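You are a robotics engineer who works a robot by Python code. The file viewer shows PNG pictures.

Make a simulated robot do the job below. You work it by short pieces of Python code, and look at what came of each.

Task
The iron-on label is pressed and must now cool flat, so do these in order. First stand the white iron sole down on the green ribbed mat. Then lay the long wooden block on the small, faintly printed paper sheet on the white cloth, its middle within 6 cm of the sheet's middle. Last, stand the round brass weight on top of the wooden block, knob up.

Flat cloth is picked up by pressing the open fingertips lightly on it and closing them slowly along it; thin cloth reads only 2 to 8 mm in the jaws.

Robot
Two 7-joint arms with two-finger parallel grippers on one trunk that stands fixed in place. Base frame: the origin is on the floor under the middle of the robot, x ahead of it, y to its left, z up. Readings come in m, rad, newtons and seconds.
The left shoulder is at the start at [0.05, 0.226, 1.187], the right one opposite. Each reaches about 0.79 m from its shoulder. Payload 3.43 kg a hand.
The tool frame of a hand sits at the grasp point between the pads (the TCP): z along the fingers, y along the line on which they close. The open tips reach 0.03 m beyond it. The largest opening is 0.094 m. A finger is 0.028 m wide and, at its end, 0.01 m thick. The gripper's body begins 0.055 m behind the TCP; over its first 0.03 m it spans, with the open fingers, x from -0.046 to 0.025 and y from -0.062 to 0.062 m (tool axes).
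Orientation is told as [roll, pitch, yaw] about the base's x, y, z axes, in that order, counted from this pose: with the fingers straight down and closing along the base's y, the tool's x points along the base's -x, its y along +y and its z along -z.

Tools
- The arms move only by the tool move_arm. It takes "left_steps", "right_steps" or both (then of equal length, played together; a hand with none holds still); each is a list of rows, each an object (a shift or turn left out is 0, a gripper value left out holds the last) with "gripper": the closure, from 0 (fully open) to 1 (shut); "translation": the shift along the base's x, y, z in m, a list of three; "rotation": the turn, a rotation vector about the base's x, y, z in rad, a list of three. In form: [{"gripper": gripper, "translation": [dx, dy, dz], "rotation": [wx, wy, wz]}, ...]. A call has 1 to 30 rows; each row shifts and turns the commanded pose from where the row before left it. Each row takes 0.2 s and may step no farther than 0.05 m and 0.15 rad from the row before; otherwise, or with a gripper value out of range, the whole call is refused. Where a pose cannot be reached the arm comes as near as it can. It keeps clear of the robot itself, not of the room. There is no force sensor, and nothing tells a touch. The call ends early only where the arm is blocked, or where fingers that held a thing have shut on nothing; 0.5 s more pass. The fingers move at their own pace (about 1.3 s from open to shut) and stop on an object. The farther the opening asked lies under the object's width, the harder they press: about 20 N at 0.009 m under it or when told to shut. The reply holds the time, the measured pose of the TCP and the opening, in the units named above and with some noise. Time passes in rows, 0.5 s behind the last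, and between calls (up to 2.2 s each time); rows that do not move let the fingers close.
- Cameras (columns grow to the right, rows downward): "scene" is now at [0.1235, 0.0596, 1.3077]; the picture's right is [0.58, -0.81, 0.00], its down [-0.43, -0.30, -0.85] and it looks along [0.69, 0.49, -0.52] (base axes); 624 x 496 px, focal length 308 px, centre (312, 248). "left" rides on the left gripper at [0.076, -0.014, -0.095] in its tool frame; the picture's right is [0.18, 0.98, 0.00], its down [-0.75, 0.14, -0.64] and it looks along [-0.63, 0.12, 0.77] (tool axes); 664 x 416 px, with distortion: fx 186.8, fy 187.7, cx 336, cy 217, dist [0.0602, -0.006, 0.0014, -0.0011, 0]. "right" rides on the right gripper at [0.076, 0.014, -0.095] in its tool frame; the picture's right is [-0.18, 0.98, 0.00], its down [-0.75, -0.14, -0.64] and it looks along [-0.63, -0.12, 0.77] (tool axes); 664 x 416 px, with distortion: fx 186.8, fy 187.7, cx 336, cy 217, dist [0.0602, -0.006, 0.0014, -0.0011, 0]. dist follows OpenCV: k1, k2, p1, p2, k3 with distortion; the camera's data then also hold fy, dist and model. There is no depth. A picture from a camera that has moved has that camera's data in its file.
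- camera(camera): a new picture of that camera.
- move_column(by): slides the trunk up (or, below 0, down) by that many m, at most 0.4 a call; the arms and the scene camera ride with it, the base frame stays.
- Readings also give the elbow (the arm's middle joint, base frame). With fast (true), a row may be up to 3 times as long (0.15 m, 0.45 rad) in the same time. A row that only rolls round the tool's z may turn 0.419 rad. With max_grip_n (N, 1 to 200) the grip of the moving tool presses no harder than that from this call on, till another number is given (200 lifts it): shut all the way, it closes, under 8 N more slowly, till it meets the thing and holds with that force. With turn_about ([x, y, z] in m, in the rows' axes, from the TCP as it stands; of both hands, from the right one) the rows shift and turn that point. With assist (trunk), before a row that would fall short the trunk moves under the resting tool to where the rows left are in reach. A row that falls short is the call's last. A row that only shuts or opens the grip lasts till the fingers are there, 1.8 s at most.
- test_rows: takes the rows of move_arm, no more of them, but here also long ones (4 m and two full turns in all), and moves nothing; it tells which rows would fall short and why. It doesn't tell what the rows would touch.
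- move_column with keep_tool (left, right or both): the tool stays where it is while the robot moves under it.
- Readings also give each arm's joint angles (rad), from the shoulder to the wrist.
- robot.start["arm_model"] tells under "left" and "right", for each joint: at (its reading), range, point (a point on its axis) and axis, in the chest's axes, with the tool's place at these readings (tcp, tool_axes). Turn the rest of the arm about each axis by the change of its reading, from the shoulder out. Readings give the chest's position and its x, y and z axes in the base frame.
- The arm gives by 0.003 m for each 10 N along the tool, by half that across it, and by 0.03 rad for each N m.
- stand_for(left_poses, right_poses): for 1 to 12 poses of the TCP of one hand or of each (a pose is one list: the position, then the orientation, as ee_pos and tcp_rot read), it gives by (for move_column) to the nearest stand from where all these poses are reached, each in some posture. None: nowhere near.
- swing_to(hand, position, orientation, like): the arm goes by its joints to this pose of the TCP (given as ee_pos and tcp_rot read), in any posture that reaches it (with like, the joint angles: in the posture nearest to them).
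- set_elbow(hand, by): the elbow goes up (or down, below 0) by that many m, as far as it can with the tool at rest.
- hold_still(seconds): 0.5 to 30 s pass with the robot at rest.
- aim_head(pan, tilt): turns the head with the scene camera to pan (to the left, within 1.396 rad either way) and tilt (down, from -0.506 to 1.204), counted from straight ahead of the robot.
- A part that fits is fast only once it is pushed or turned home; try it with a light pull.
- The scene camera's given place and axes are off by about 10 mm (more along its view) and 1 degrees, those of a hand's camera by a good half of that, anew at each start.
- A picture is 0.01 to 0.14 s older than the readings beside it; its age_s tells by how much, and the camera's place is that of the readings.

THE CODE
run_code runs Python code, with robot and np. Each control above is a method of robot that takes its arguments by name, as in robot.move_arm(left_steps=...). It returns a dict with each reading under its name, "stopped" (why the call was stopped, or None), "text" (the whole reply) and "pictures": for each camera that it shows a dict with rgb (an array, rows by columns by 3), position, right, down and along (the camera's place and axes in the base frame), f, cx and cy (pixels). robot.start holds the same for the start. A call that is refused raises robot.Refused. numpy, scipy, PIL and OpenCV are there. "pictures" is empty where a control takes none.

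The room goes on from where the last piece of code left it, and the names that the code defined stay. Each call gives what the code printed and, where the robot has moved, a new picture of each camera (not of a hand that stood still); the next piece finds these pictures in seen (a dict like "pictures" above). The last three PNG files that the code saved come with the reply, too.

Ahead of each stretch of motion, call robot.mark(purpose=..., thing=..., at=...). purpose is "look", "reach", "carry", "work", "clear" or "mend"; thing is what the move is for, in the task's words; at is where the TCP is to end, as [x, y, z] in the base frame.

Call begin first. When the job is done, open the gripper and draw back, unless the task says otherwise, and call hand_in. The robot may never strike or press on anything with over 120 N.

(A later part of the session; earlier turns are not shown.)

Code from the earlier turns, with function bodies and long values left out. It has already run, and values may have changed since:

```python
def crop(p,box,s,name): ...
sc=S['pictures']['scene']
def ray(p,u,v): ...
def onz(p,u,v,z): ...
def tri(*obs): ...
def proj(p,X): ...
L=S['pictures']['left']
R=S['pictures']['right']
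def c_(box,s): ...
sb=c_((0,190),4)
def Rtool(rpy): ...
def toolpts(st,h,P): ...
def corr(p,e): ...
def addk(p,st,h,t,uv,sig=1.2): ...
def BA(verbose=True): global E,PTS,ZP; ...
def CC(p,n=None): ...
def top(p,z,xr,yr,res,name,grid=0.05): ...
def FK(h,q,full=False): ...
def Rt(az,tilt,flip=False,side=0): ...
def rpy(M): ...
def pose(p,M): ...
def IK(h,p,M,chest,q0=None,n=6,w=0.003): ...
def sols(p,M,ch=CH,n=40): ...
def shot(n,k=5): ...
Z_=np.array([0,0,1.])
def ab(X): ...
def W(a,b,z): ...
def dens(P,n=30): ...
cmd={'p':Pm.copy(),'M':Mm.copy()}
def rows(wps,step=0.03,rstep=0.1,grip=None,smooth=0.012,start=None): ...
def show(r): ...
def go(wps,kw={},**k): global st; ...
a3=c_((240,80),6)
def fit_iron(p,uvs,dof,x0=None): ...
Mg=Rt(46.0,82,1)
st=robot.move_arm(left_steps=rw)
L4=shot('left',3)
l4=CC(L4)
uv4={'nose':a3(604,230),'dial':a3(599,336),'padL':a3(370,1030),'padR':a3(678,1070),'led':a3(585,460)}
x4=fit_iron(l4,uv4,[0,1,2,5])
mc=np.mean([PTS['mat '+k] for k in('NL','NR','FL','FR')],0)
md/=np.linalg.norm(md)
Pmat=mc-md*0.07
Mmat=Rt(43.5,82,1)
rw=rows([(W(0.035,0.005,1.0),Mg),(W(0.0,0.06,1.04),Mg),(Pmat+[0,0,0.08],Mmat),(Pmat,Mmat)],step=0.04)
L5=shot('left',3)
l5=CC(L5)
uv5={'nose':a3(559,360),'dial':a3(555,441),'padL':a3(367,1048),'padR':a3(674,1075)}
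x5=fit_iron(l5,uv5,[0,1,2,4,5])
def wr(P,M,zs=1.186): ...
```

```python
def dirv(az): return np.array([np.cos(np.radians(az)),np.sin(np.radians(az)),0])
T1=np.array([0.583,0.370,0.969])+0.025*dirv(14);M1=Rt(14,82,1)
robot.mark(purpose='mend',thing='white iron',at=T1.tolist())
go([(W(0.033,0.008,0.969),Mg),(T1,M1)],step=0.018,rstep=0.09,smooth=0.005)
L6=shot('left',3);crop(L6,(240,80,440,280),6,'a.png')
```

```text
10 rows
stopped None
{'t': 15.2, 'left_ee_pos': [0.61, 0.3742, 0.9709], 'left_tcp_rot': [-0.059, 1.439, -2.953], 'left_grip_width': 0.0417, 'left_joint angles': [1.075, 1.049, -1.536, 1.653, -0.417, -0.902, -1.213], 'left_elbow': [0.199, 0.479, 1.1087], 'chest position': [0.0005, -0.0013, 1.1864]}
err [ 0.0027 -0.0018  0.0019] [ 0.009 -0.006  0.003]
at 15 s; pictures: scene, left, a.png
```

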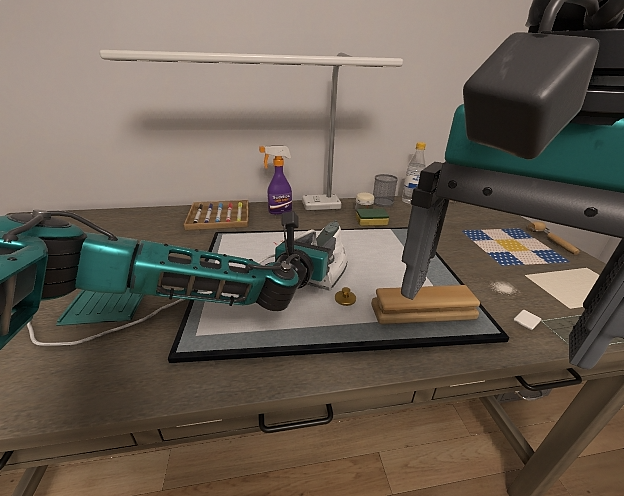

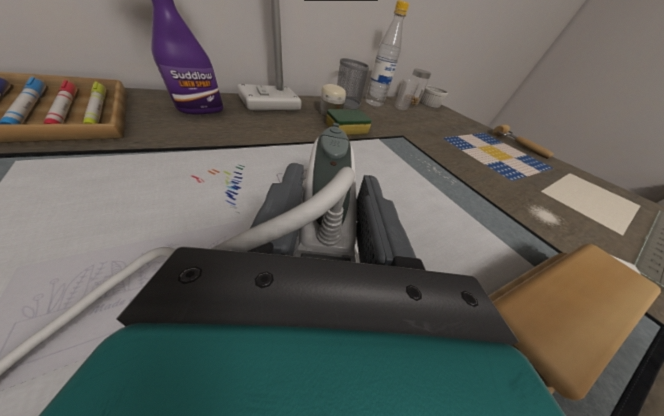

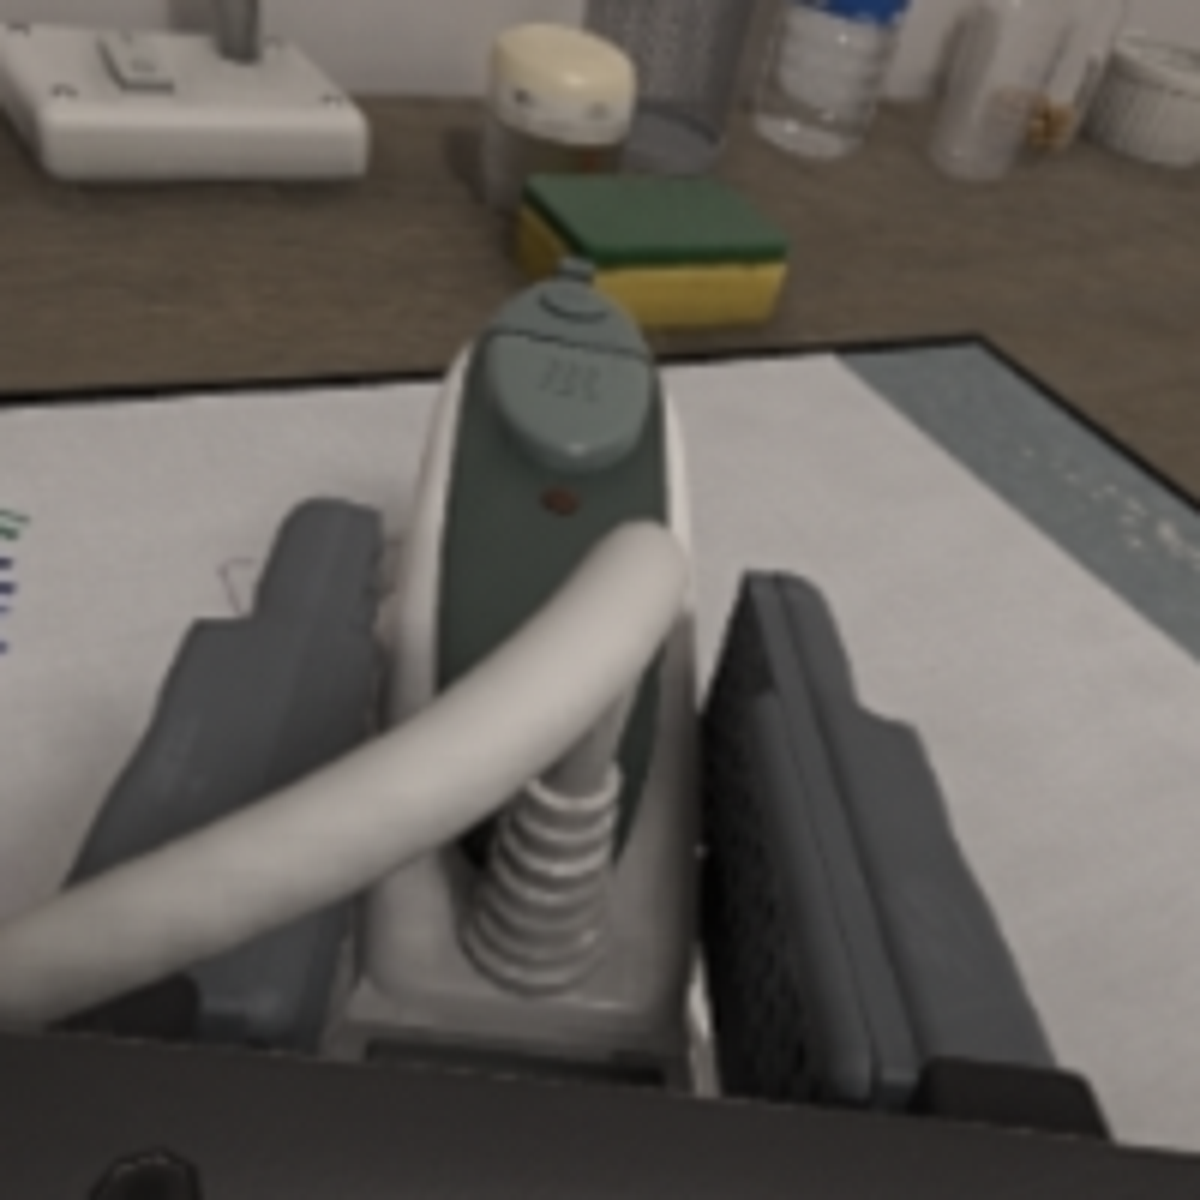

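```python
l6=CC(L6)
uv6={'nose':a3(576,268),'dial':a3(571,378),'led':a3(559,501)}
x6=fit_iron(l6,uv6,[0,1,5],x0=[-0.05,0.09,0,0,0,-0.56]);print(x6)
def ironframe(x): 
    az=46.4+np.degrees(x[5]);d=dirv(az);b=dirv(az+90);return W(x[0],x[1],0)-0.002*d+0.0025*b,az
H2,az2=ironframe(x6[0]);print(H2,az2)
def W2(a,b,z): return H2+a*dirv(az2)+b*dirv(az2+90)+z*Z_
print((cmd['p']-H2)@dirv(az2),(cmd['p']-H2)@dirv(az2+90))
wp=[(W2(-0.072,0,0.973),Rt(az2,78,1)),(W2(-0.08,0,1.02),Rt(az2,55,1)),(W2(-0.03,0,1.055),Rt(az2,32,1)),(W2(0.055,0,1.03),Rt(az2,17,1))]
G2=W2(0.077,0,0.964);M2=Rt(az2,15,1);print(G2,wr(G2,M2))
print(robot.test_rows(left_steps=rows(wp+[(G2,M2),(G2+[-0.01,0,0.06],M2)],rstep=0.13))['text'])
print(robot.test_rows(left_steps=rows(wp+[(G2,M2),(G2+[-0.01,0,0.06],M2),([0.33,0.722,1.03],Rt(43.5,15,1)),([0.33,0.722,0.95],Rt(43.5,15,1))],step=0.05,rstep=0.15))['text'])
```

```text
(array([-0.0497,  0.0871,  0.    ,  0.    ,  0.    , -0.5953]), array([ 0.1, -0.7, -0.1,  1. ,  0. , -0.4]))
[0.58916416 0.37209143 0.        ] 12.29182245586209
0.018520791293564945 1.4031674586214845e-05
[0.66439901 0.38848403 0.964     ] 0.588
every row is in reach
every row is in reach
at 15 s; pictures: scene
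```

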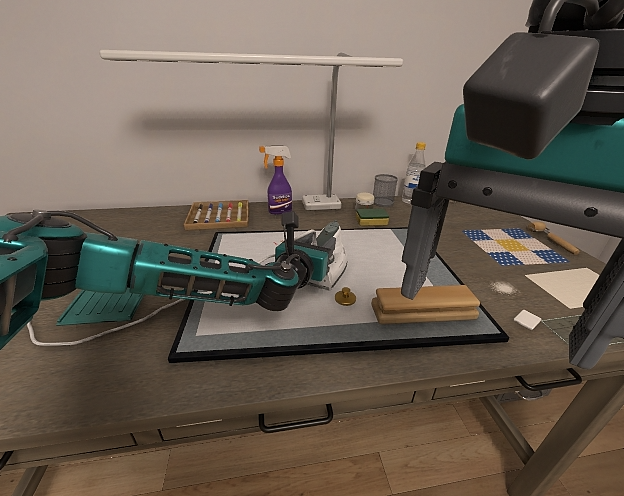

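```python
robot.mark(purpose='mend',thing='white iron',at=G2.tolist())
rw=[{'gripper':0.42}]+rows(wp,step=0.03,rstep=0.13,grip=lambda t:0.42 if t<0.55 else 0.22)
st=robot.move_arm(left_steps=rw);cmd['p'],cmd['M']=wp[-1];show(st)
L7=shot('left',3);crop(L7,(240,80,440,280),6,'a.png')
S7=shot('scene',3);crop(S7,(240,170,400,320),7,'b.png')
```

```text
stopped None
{'t': 19.9, 'left_ee_pos': [0.6419, 0.3843, 1.0304], 'left_tcp_rot': [-0.002, 0.296, -2.93], 'left_grip_width': 0.0739, 'left_joint angles': [1.548, 0.695, -1.412, 0.881, 1.349, -1.4, -2.744], 'left_elbow': [0.2945, 0.4038, 1.1858], 'chest position': [0.0004, -0.0012, 1.1869]}
err [-0.001   0.0005  0.0004] [ 0.002  0.001 -0.002]
at 20 s; pictures: scene, left, a.png, b.png
```

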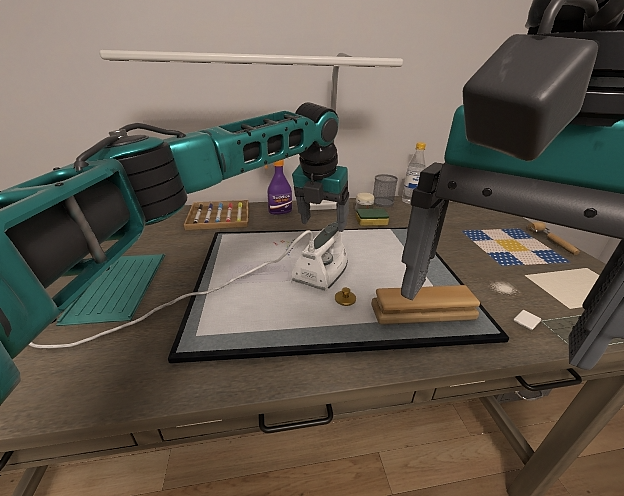

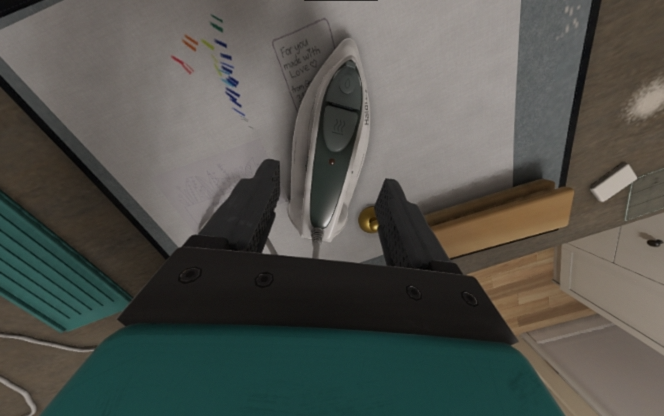

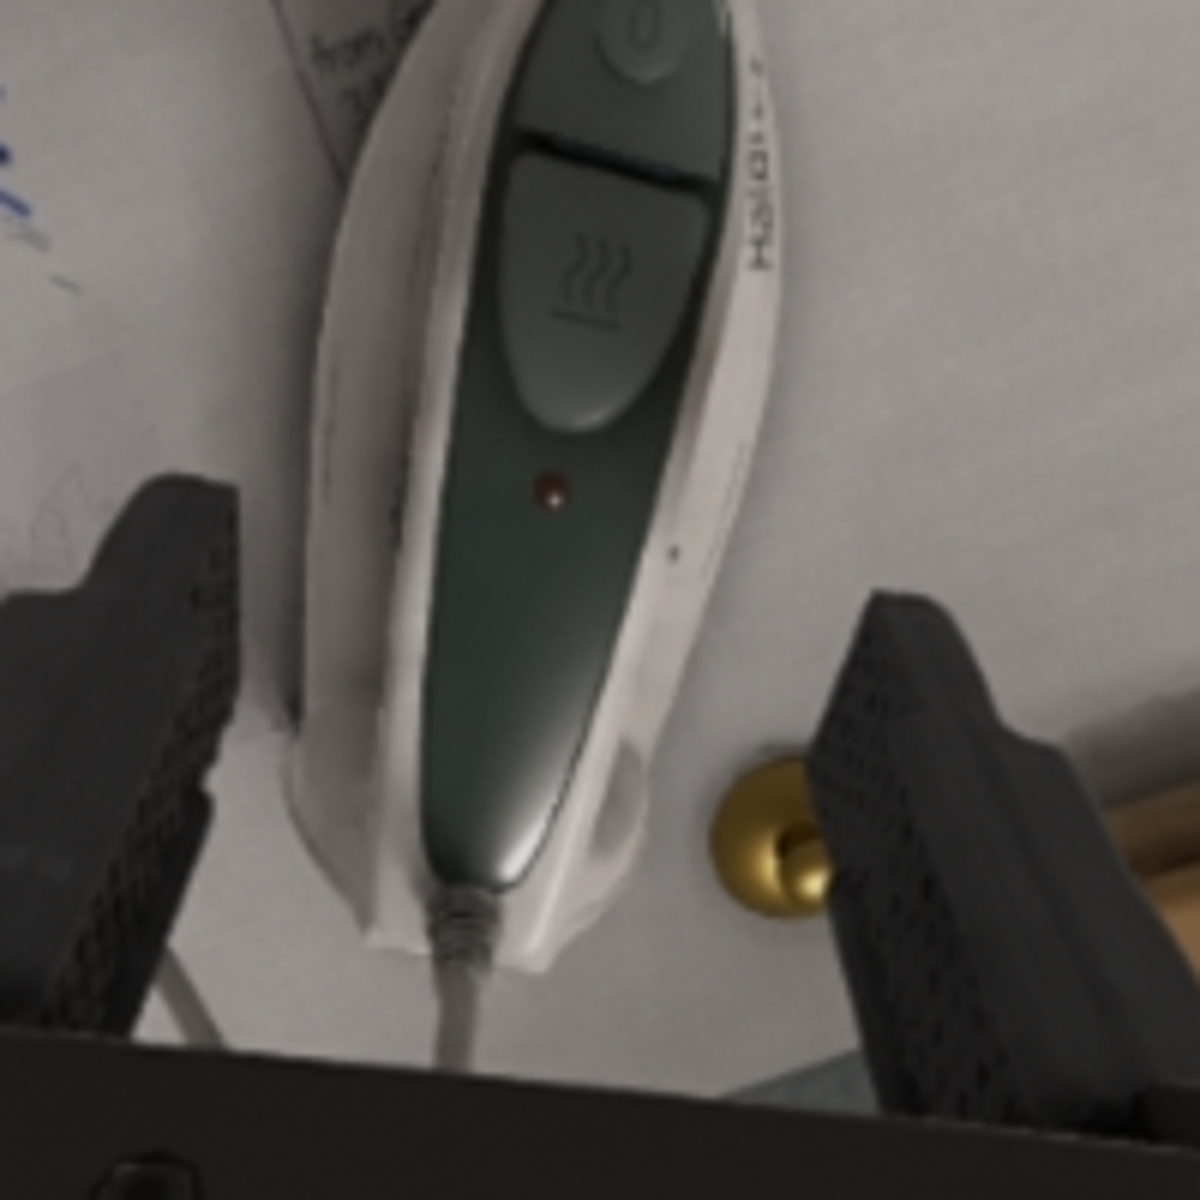

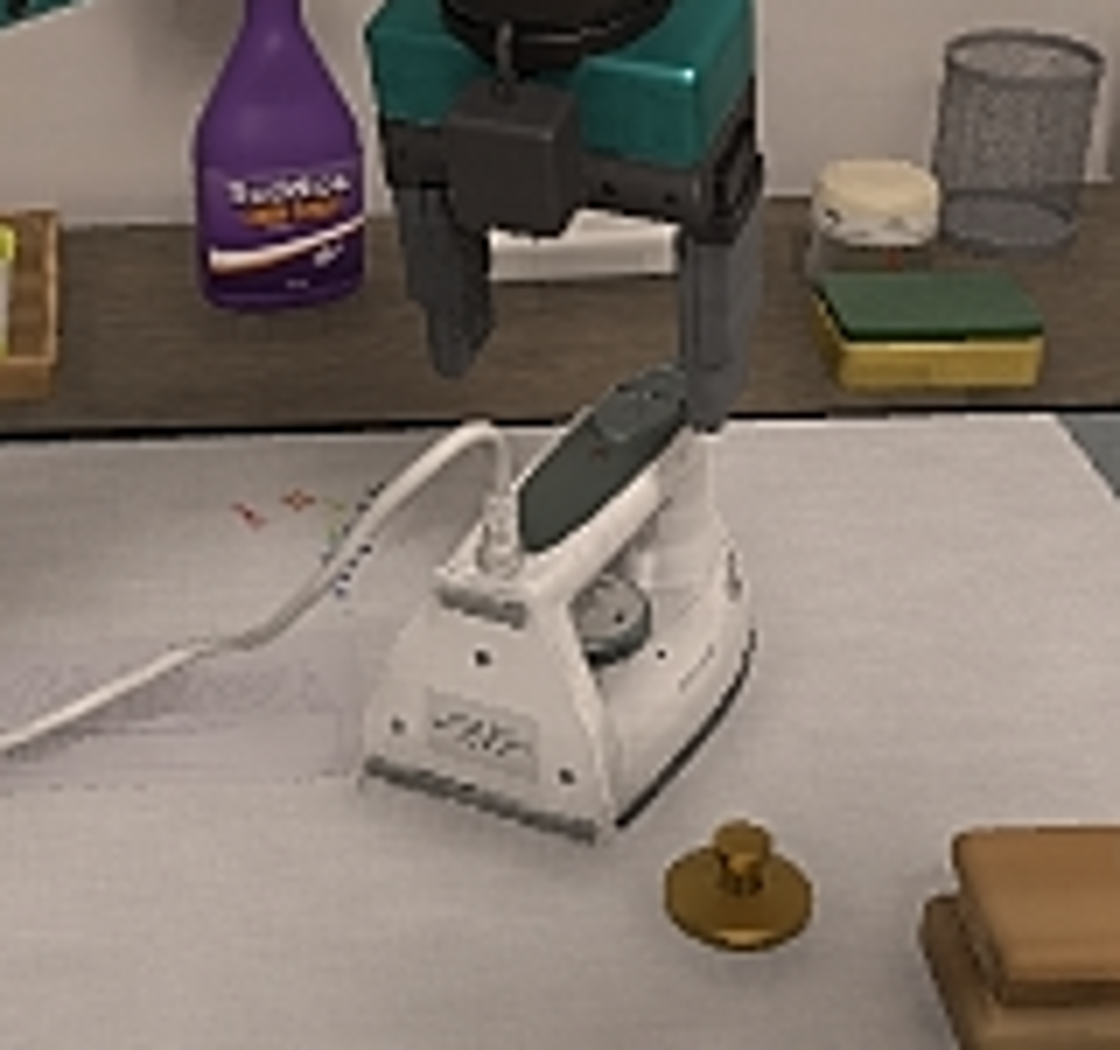

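```python
l7=CC(L7);s7=CC(S7);s7c=c_((240,170),7)
def ab2(X): X=np.array(X)-H2;return np.array([X@dirv(az2),X@dirv(az2+90),X[2]]).round(4)
for k,o in{'led':[(l7,*a3(552,491)),(s7,*s7c(600,454))],'ball':[(l7,*a3(465,905)),(s7,*s7c(500,550))],'mark':[(l7,*a3(673,552)),(s7,*s7c(662,654))],'padR':[(l7,*a3(545,970)),(s7,*s7c(527,612))]}.items():
    X=tri(*o);print(k,ab2(X[0]),X[1])
print('tip',ab2(onz(l7,349,36,0.885)),ab2(onz(l7,349,36,0.895)))
print('btn',ab2(onz(l7,*a3(595,280),0.971)),'led',ab2(onz(l7,*a3(552,491),0.968)),'ball',ab2(onz(l7,*a3(465,900),0.966)))
for uv in[(400,480),(662,530),(385,700),(600,740)]: print(ab2(onz(l7,*a3(*uv),0.957)))
for uv in[(305,600),(312,400),(335,230),(425,10),(780,270),(740,520),(660,740)]: print('body',ab2(onz(l7,*a3(*uv),0.888)))
print(proj(l7,PTS['red1']),proj(l7,PTS['red2']),(proj(l7,PTS['wbase'])+.5-[240,80])*6)
crop(L7,(150,0,400,240),5,'a.png')
```

```text
led [0.0795 0.0019 0.9677] [0.0006, 0.0006]
ball [0.0093 0.0066 0.9672] [0.0013, 0.0013]
mark [ 0.0646 -0.0282  0.9071] [0.0002, 0.0002]
padR [-0.0067 -0.0097  0.9587] [0.0018, 0.0018]
tip [ 0.1917 -0.0021  0.885 ] [ 0.1881 -0.0016  0.895 ]
btn [0.1076 0.0001 0.971 ] led [0.0798 0.0014 0.968 ] ball [0.0102 0.0054 0.966 ]
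[0.0762 0.0242 0.957 ]
[ 0.0754 -0.0175  0.957 ]
[0.0408 0.023  0.957 ]
[ 0.0393 -0.0139  0.957 ]
body [0.0384 0.047  0.888 ]
body [0.0796 0.0483 0.888 ]
body [0.1108 0.0459 0.888 ]
body [0.1479 0.0324 0.888 ]
body [ 0.1192 -0.0418  0.888 ]
body [ 0.0708 -0.045   0.888 ]
body [ 0.0182 -0.0375  0.888 ]
[[179.61900977  64.70249819]] [[188.15521542  43.49032356]] [[796.86983524 849.41409331]]
at 20 s; pictures: a.png
```

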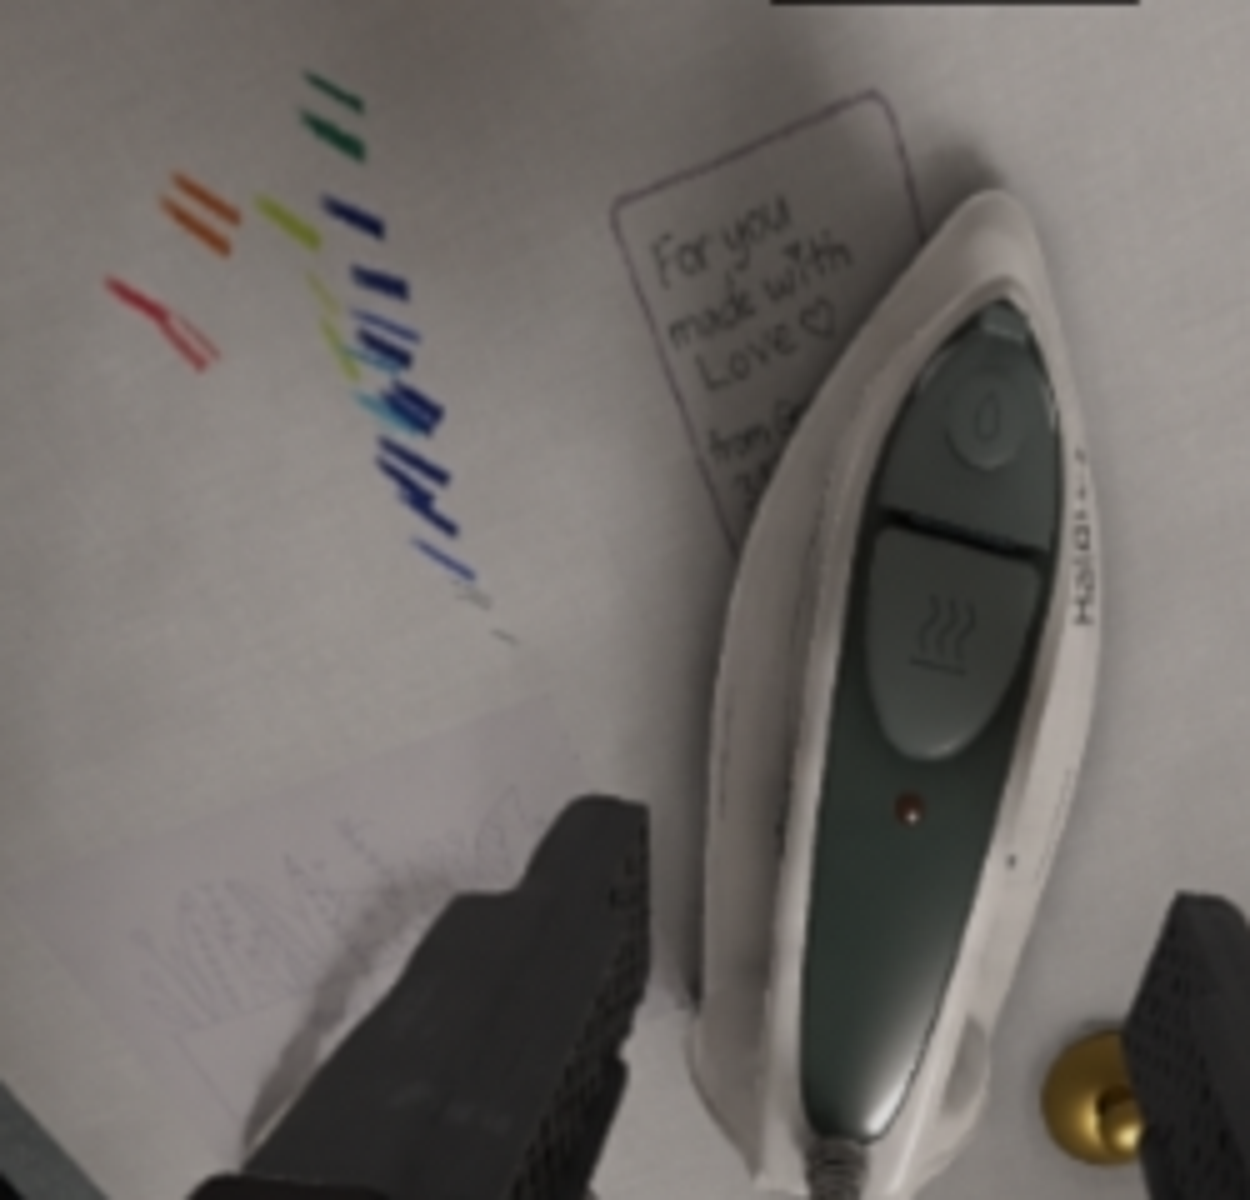

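```python
G2=W2(0.076,0.0025,0.962);M2=Rt(9.8,15,1)
robot.mark(purpose='reach',thing='white iron',at=G2.tolist())
rw=rows([(G2,M2)],step=0.022)+[{'gripper':1.0}]
t=robot.test_rows(left_steps=rw)['text'];print(t)
if 'every row' in t:
    st=robot.move_arm(left_steps=rw);cmd['p'],cmd['M']=G2,M2;show(st)
L8=shot('left',3);crop(L8,(220,0,480,280),4,'a.png')
S8=shot('scene',3);crop(S8,(240,170,400,320),7,'b.png')
st8=st
```

```text
every row is in reach
stopped None
{'t': 22.6, 'left_ee_pos': [0.6619, 0.391, 0.9622], 'left_tcp_rot': [0.003, 0.264, -2.968], 'left_grip_width': 0.0457, 'left_joint angles': [1.445, 0.538, -1.382, 0.552, 1.365, -1.283, -2.957], 'left_elbow': [0.3192, 0.362, 1.1581], 'chest position': [0.0005, -0.0013, 1.1869]}
err [-0.001   0.0003  0.0002] [-0.002 -0.003  0.002]
at 23 s; pictures: scene, left, a.png, b.png
```

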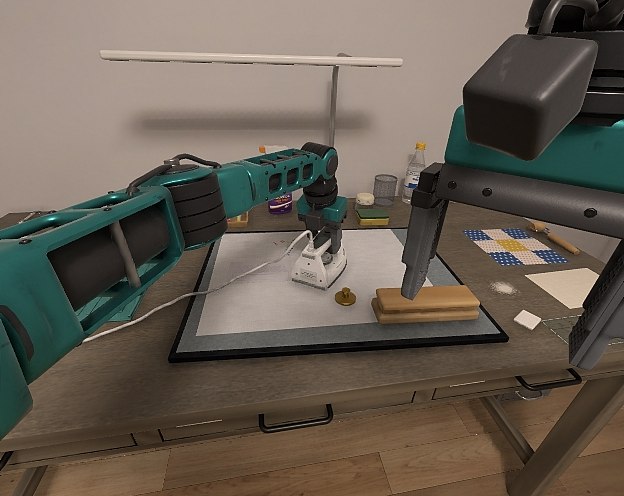

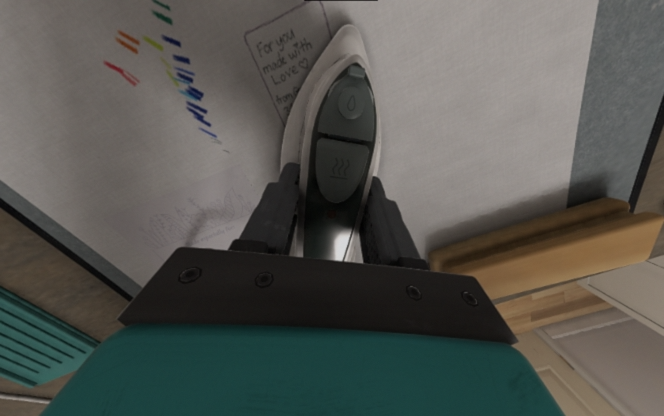

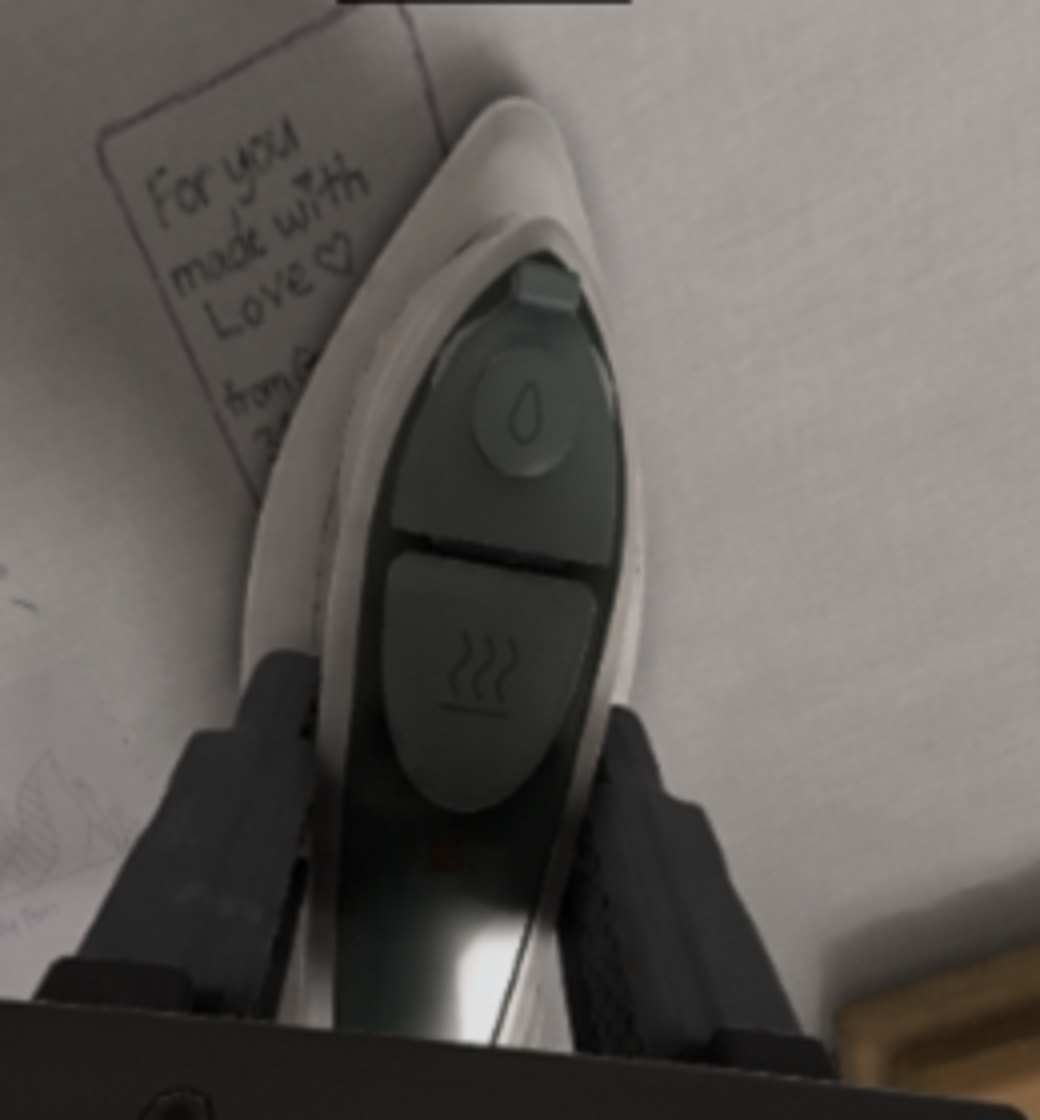

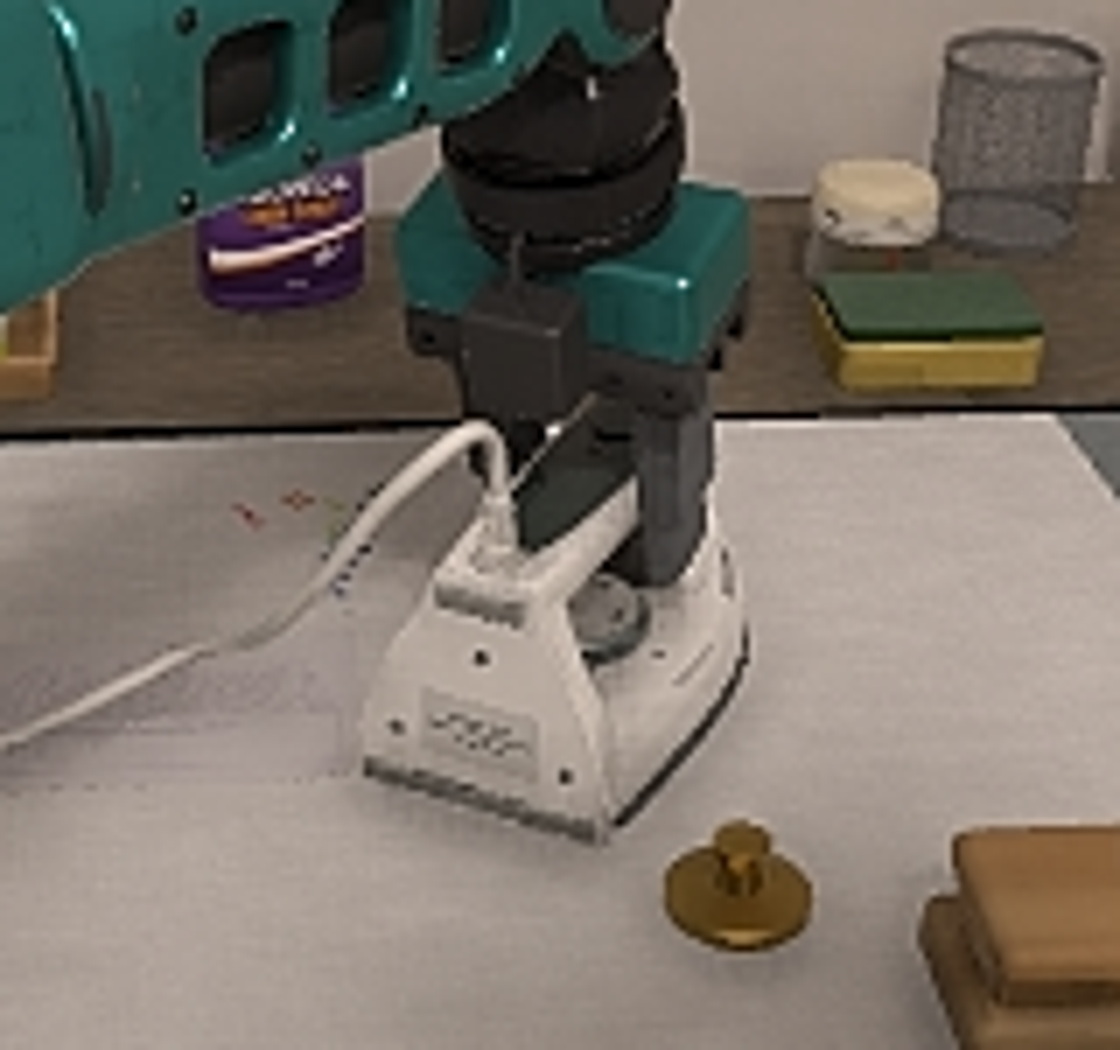

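```python
Pmat=mc-md*0.014;Pmat[2]=0.952;Mmat=Rt(43.5,15,1)
robot.mark(purpose='carry',thing='white iron',at=Pmat.tolist())
go([(G2+[-0.002,0.002,0.03],M2),(G2+[-0.018,0.02,0.062],Rt(14,15,1))],step=0.018,smooth=0.008)
L9=shot('left',3);crop(L9,(220,0,480,280),4,'a.png')
S9=shot('scene',3);crop(S9,(220,150,380,300),7,'b.png')
```

```text
6 rows
stopped None
{'t': 24.9, 'left_ee_pos': [0.6458, 0.4092, 1.0251], 'left_tcp_rot': [-0.003, 0.257, -2.905], 'left_grip_width': 0.0454, 'left_joint angles': [1.557, 0.651, -1.422, 0.71, 1.381, -1.408, -2.845], 'left_elbow': [0.3042, 0.3963, 1.1868], 'chest position': [0.0008, -0.0, 1.1874]}
err [ 0.0009 -0.0015  0.0011] [ 0.002  0.005 -0.007]
at 25 s; pictures: scene, left, a.png, b.png
```

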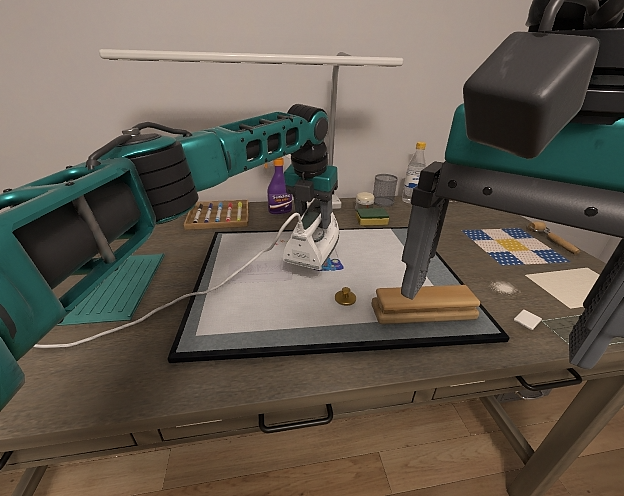

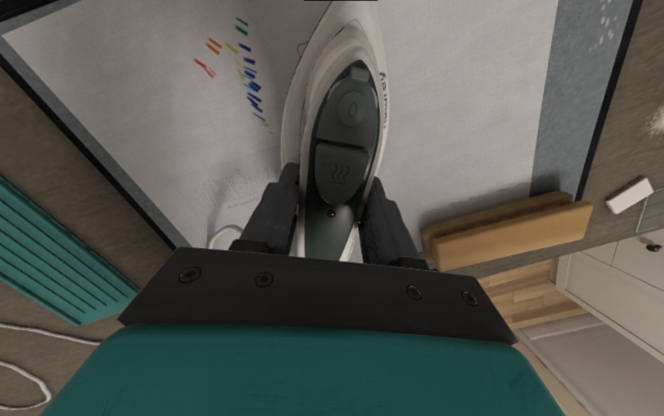

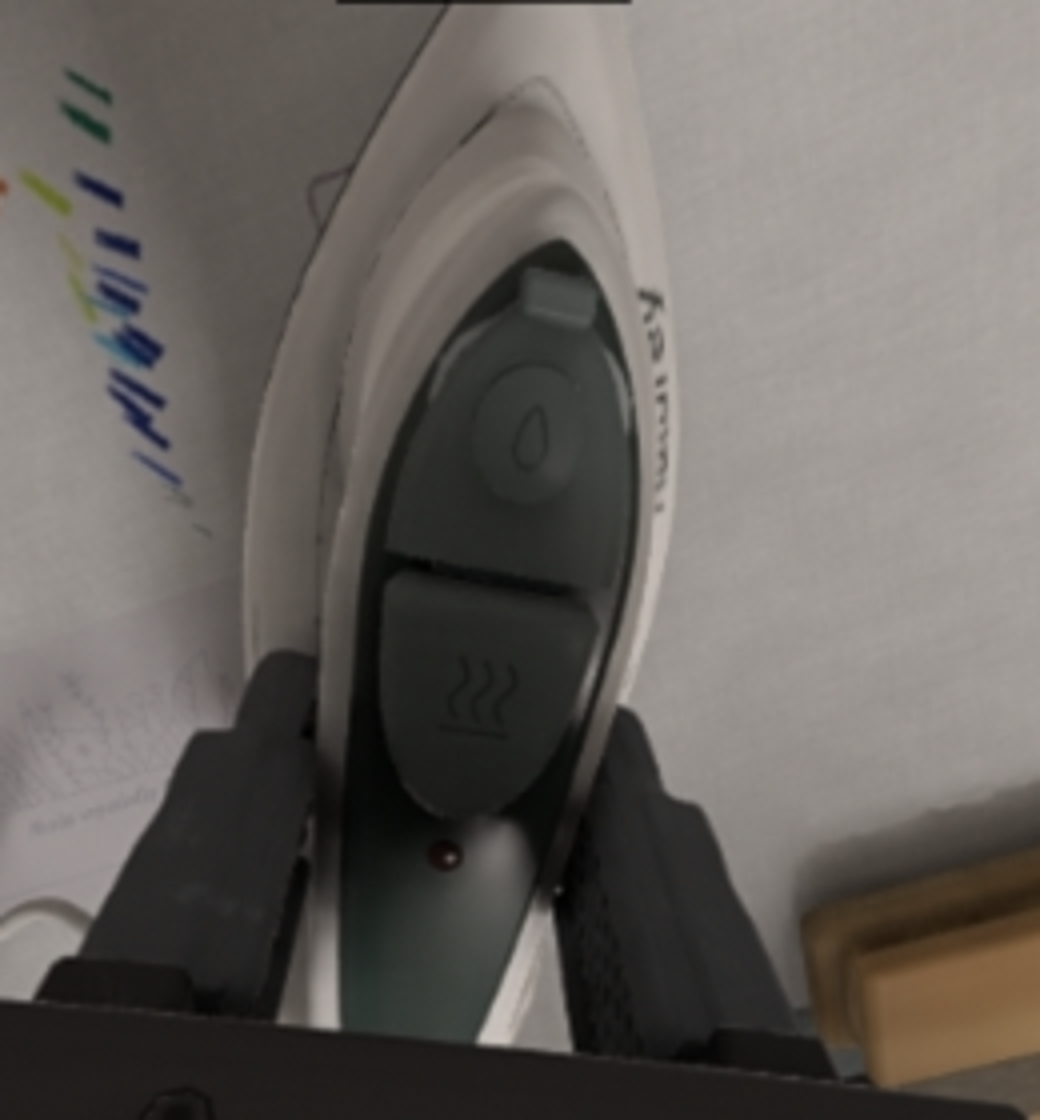

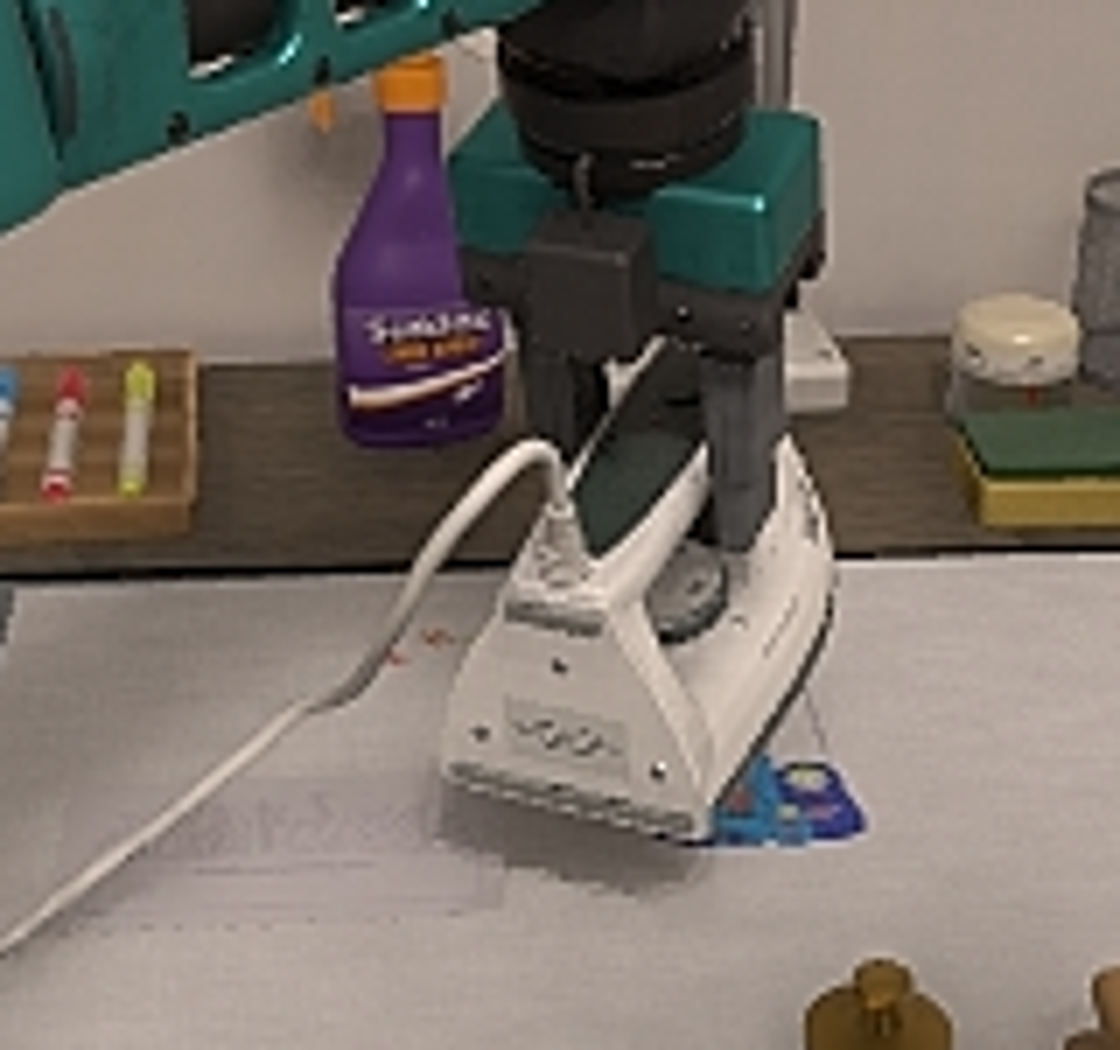

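```python
go([([0.55,0.445,1.04],Rt(32,15,1)),([0.43,0.545,1.04],Rt(45,15,1))],step=0.025,rstep=0.08,smooth=0.03)
```

```text
13 rows
stopped None
{'t': 27.9, 'left_ee_pos': [0.4299, 0.5455, 1.0412], 'left_tcp_rot': [-0.001, 0.261, -2.354], 'left_grip_width': 0.0454, 'left_joint angles': [1.524, 1.461, -1.4, 1.588, 1.361, -1.536, -2.238], 'left_elbow': [0.1041, 0.5245, 1.1875], 'chest position': [0.0006, 0.0001, 1.1879]}
err [-0.0001  0.0005  0.0012] [0.    0.001 0.002]
at 28 s; pictures: scene, left
```

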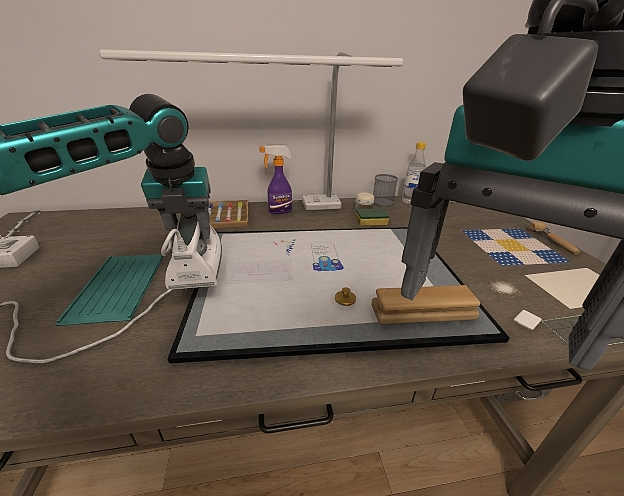

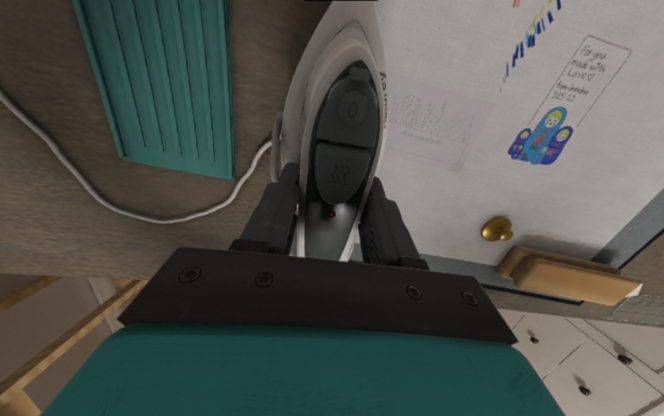

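```python
L10=shot('left',4);S10=shot('scene',4);R10=shot('right',4)
crop(S10,(110,200,250,340),8,'a.png');crop(L10,(60,0,340,260),4,'b.png');crop(R10,(480,0,664,230),5,'c.png')
```

```text
at 28 s; pictures: a.png, b.png, c.png
```

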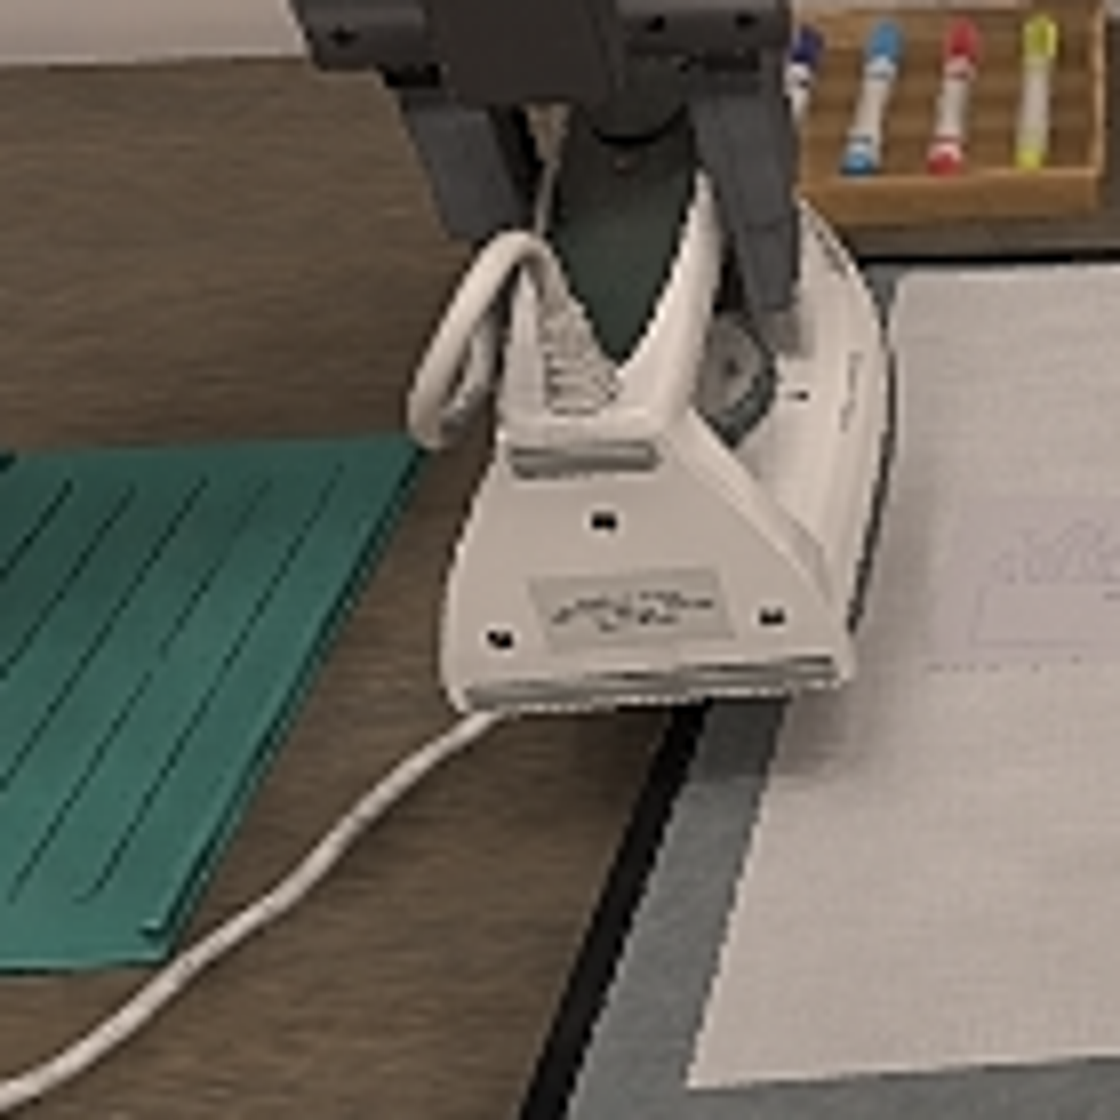

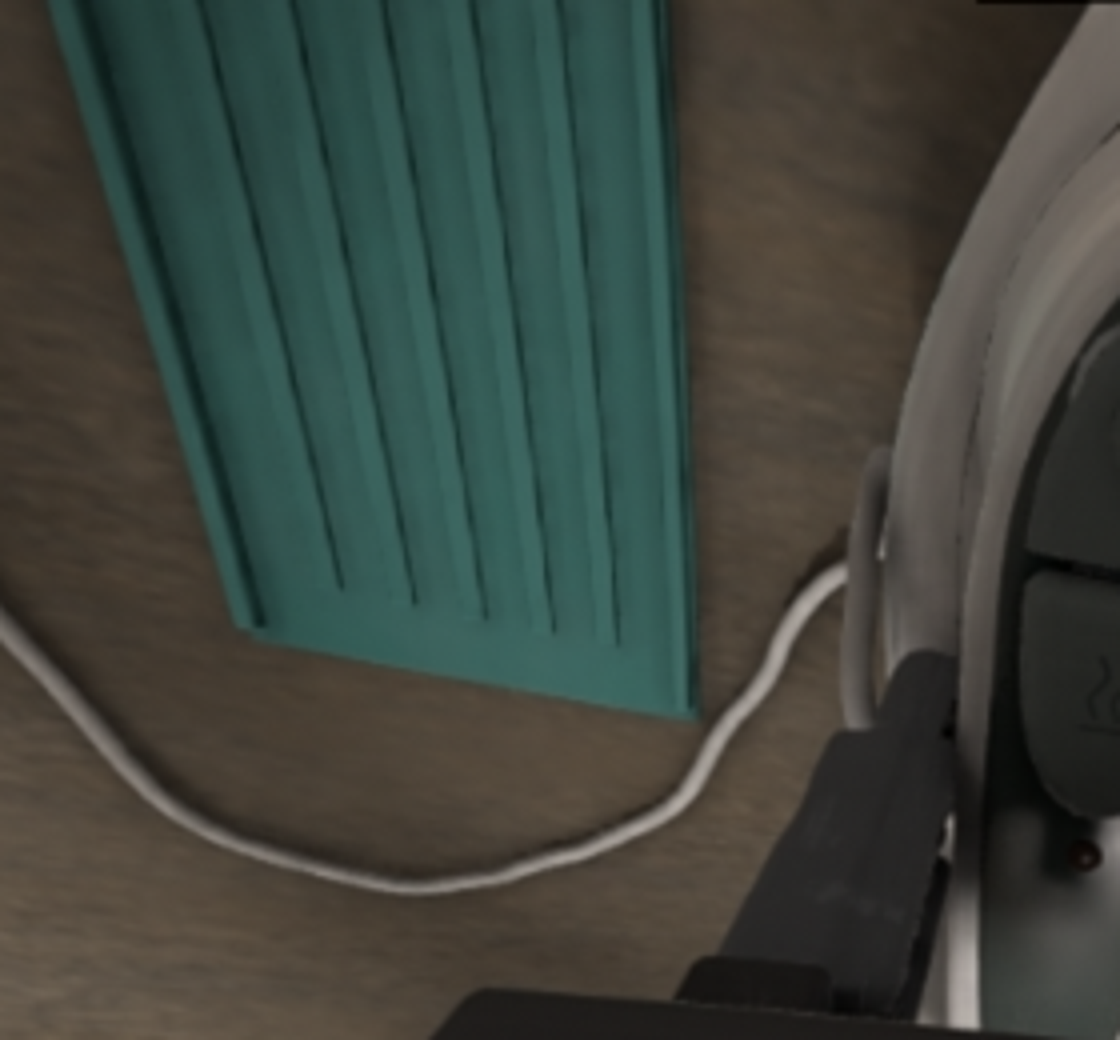

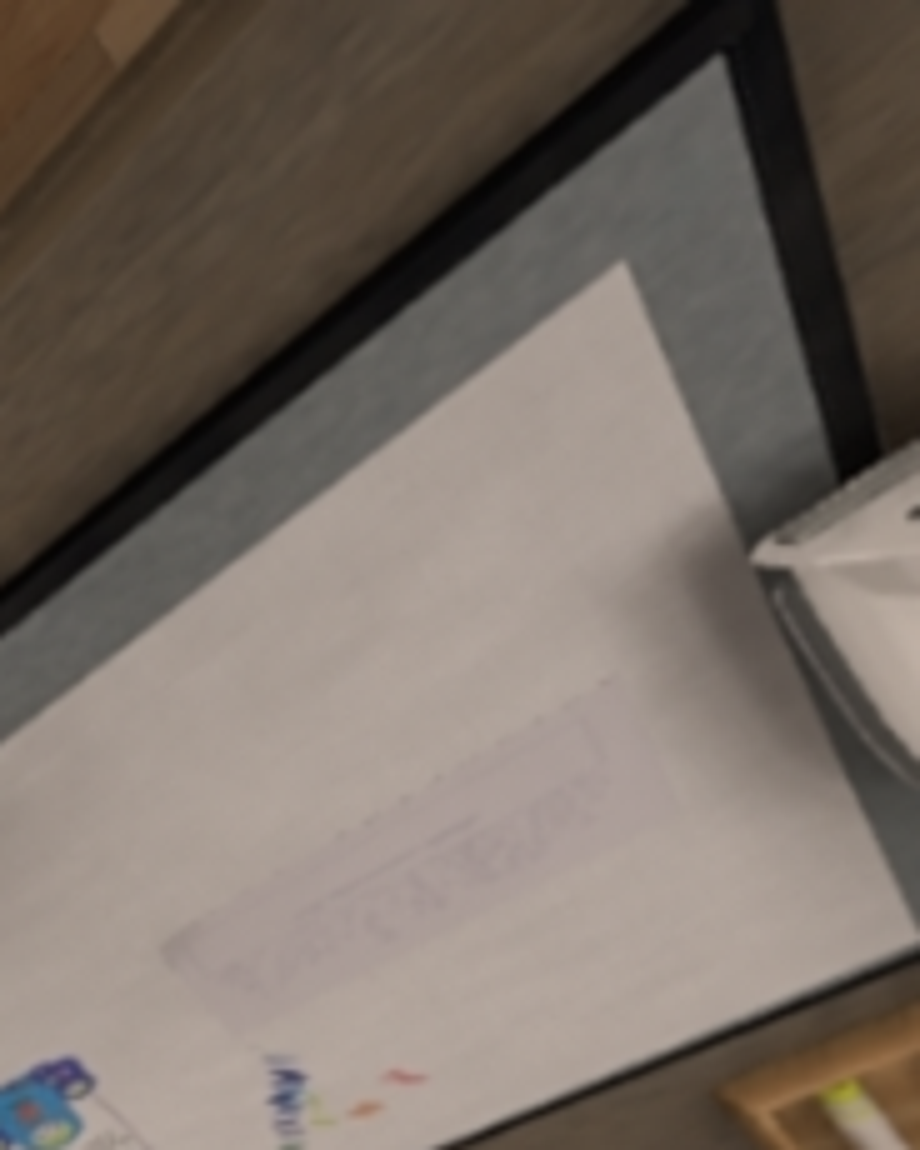

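```python
U=np.array([-0.656,0.755,0]);V=np.array([0.755,0.656,0])
def uv_(X): return np.array([X@U,X@V,X[2]]).round(3)
def T(u,v,z): return u*U+v*V+z*Z_
l10=CC(L10);s10=CC(S10);f=c_((60,0),4);g=c_((110,200),8)
for p in[(840,570),(770,660),(700,780),(560,860),(420,885),(200,820),(0,620)]: print(uv_(onz(l10,*f(*p),0.863)))
print('mat',[uv_(onz(l10,*f(*p),0.861)) for p in[(240,632),(700,720)]],[uv_(PTS['mat '+k]) for k in('NL','NR','FL','FR')])
print('ribs',[tri((l10,*f(*a)),(s10,*b)) for a,b in[((619,645),sb(487,488)),((552,635),sb(446,490)),((485,620),sb(402,494)),((415,605),sb(357,497))]])
base=onz(s10,329,198,0.89);print('post',uv_(base))
for px in[(343,57),(100,53),(402,62)]:
    o,d=ray(s10,*px);print([uv_(o+d*(v-o@V)/(d@V)) for v in(base@V,base@V-0.1)])
print(tri((CC(sc),335,70),(CC(R),628,416)))
```

```text
[0.212 0.691 0.863]
[0.233 0.655 0.863]
[0.256 0.603 0.863]
[0.305 0.558 0.863]
[0.353 0.536 0.863]
[0.418 0.549 0.863]
[0.456 0.609 0.863]
mat [array([0.395, 0.621, 0.861]), array([0.257, 0.626, 0.861])] [array([0.391, 0.622, 0.86 ]), array([0.258, 0.626, 0.86 ]), array([0.402, 0.868, 0.861]), array([0.268, 0.871, 0.86 ])]
ribs [(array([0.3036, 0.6374, 0.8637]), [0.0002, 0.0002]), (array([0.29  , 0.6509, 0.8651]), [0.0004, 0.0004]), (array([0.2762, 0.6659, 0.8642]), [0.0002, 0.0002]), (array([0.2624, 0.6809, 0.864 ]), [0.0002, 0.0002])]
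post [-0.216  1.18   0.89 ]
[array([-0.234,  1.18 ,  1.322]), array([-0.216,  1.08 ,  1.32 ])]
[array([0.431, 1.18 , 1.314]), array([0.385, 1.08 , 1.312])]
[array([-0.412,  1.18 ,  1.314]), array([-0.377,  1.08 ,  1.312])]
(array([0.3845, 0.185 , 1.2784]), [0.0299, 0.0299])
at 28 s; pictures: none, as the robot has not moved
```

```python
Mc=Rt(40,15,1)
go([(T(0.15,0.75,1.13),Mc),(T(0.28,0.785,1.17),Mc)],step=0.022,smooth=0.03)
```

```text
NOT MOVED 14 left hand would fall short: row 12, 13, 14 (row 12: joint 7 at its end (1 is at the shoulder); short by 0.008 m and 0.0 rad; another posture of the arm reaches the last pose; with assist the robot looks for a place from which the rows are in reach)
at 28 s; pictures: scene
```

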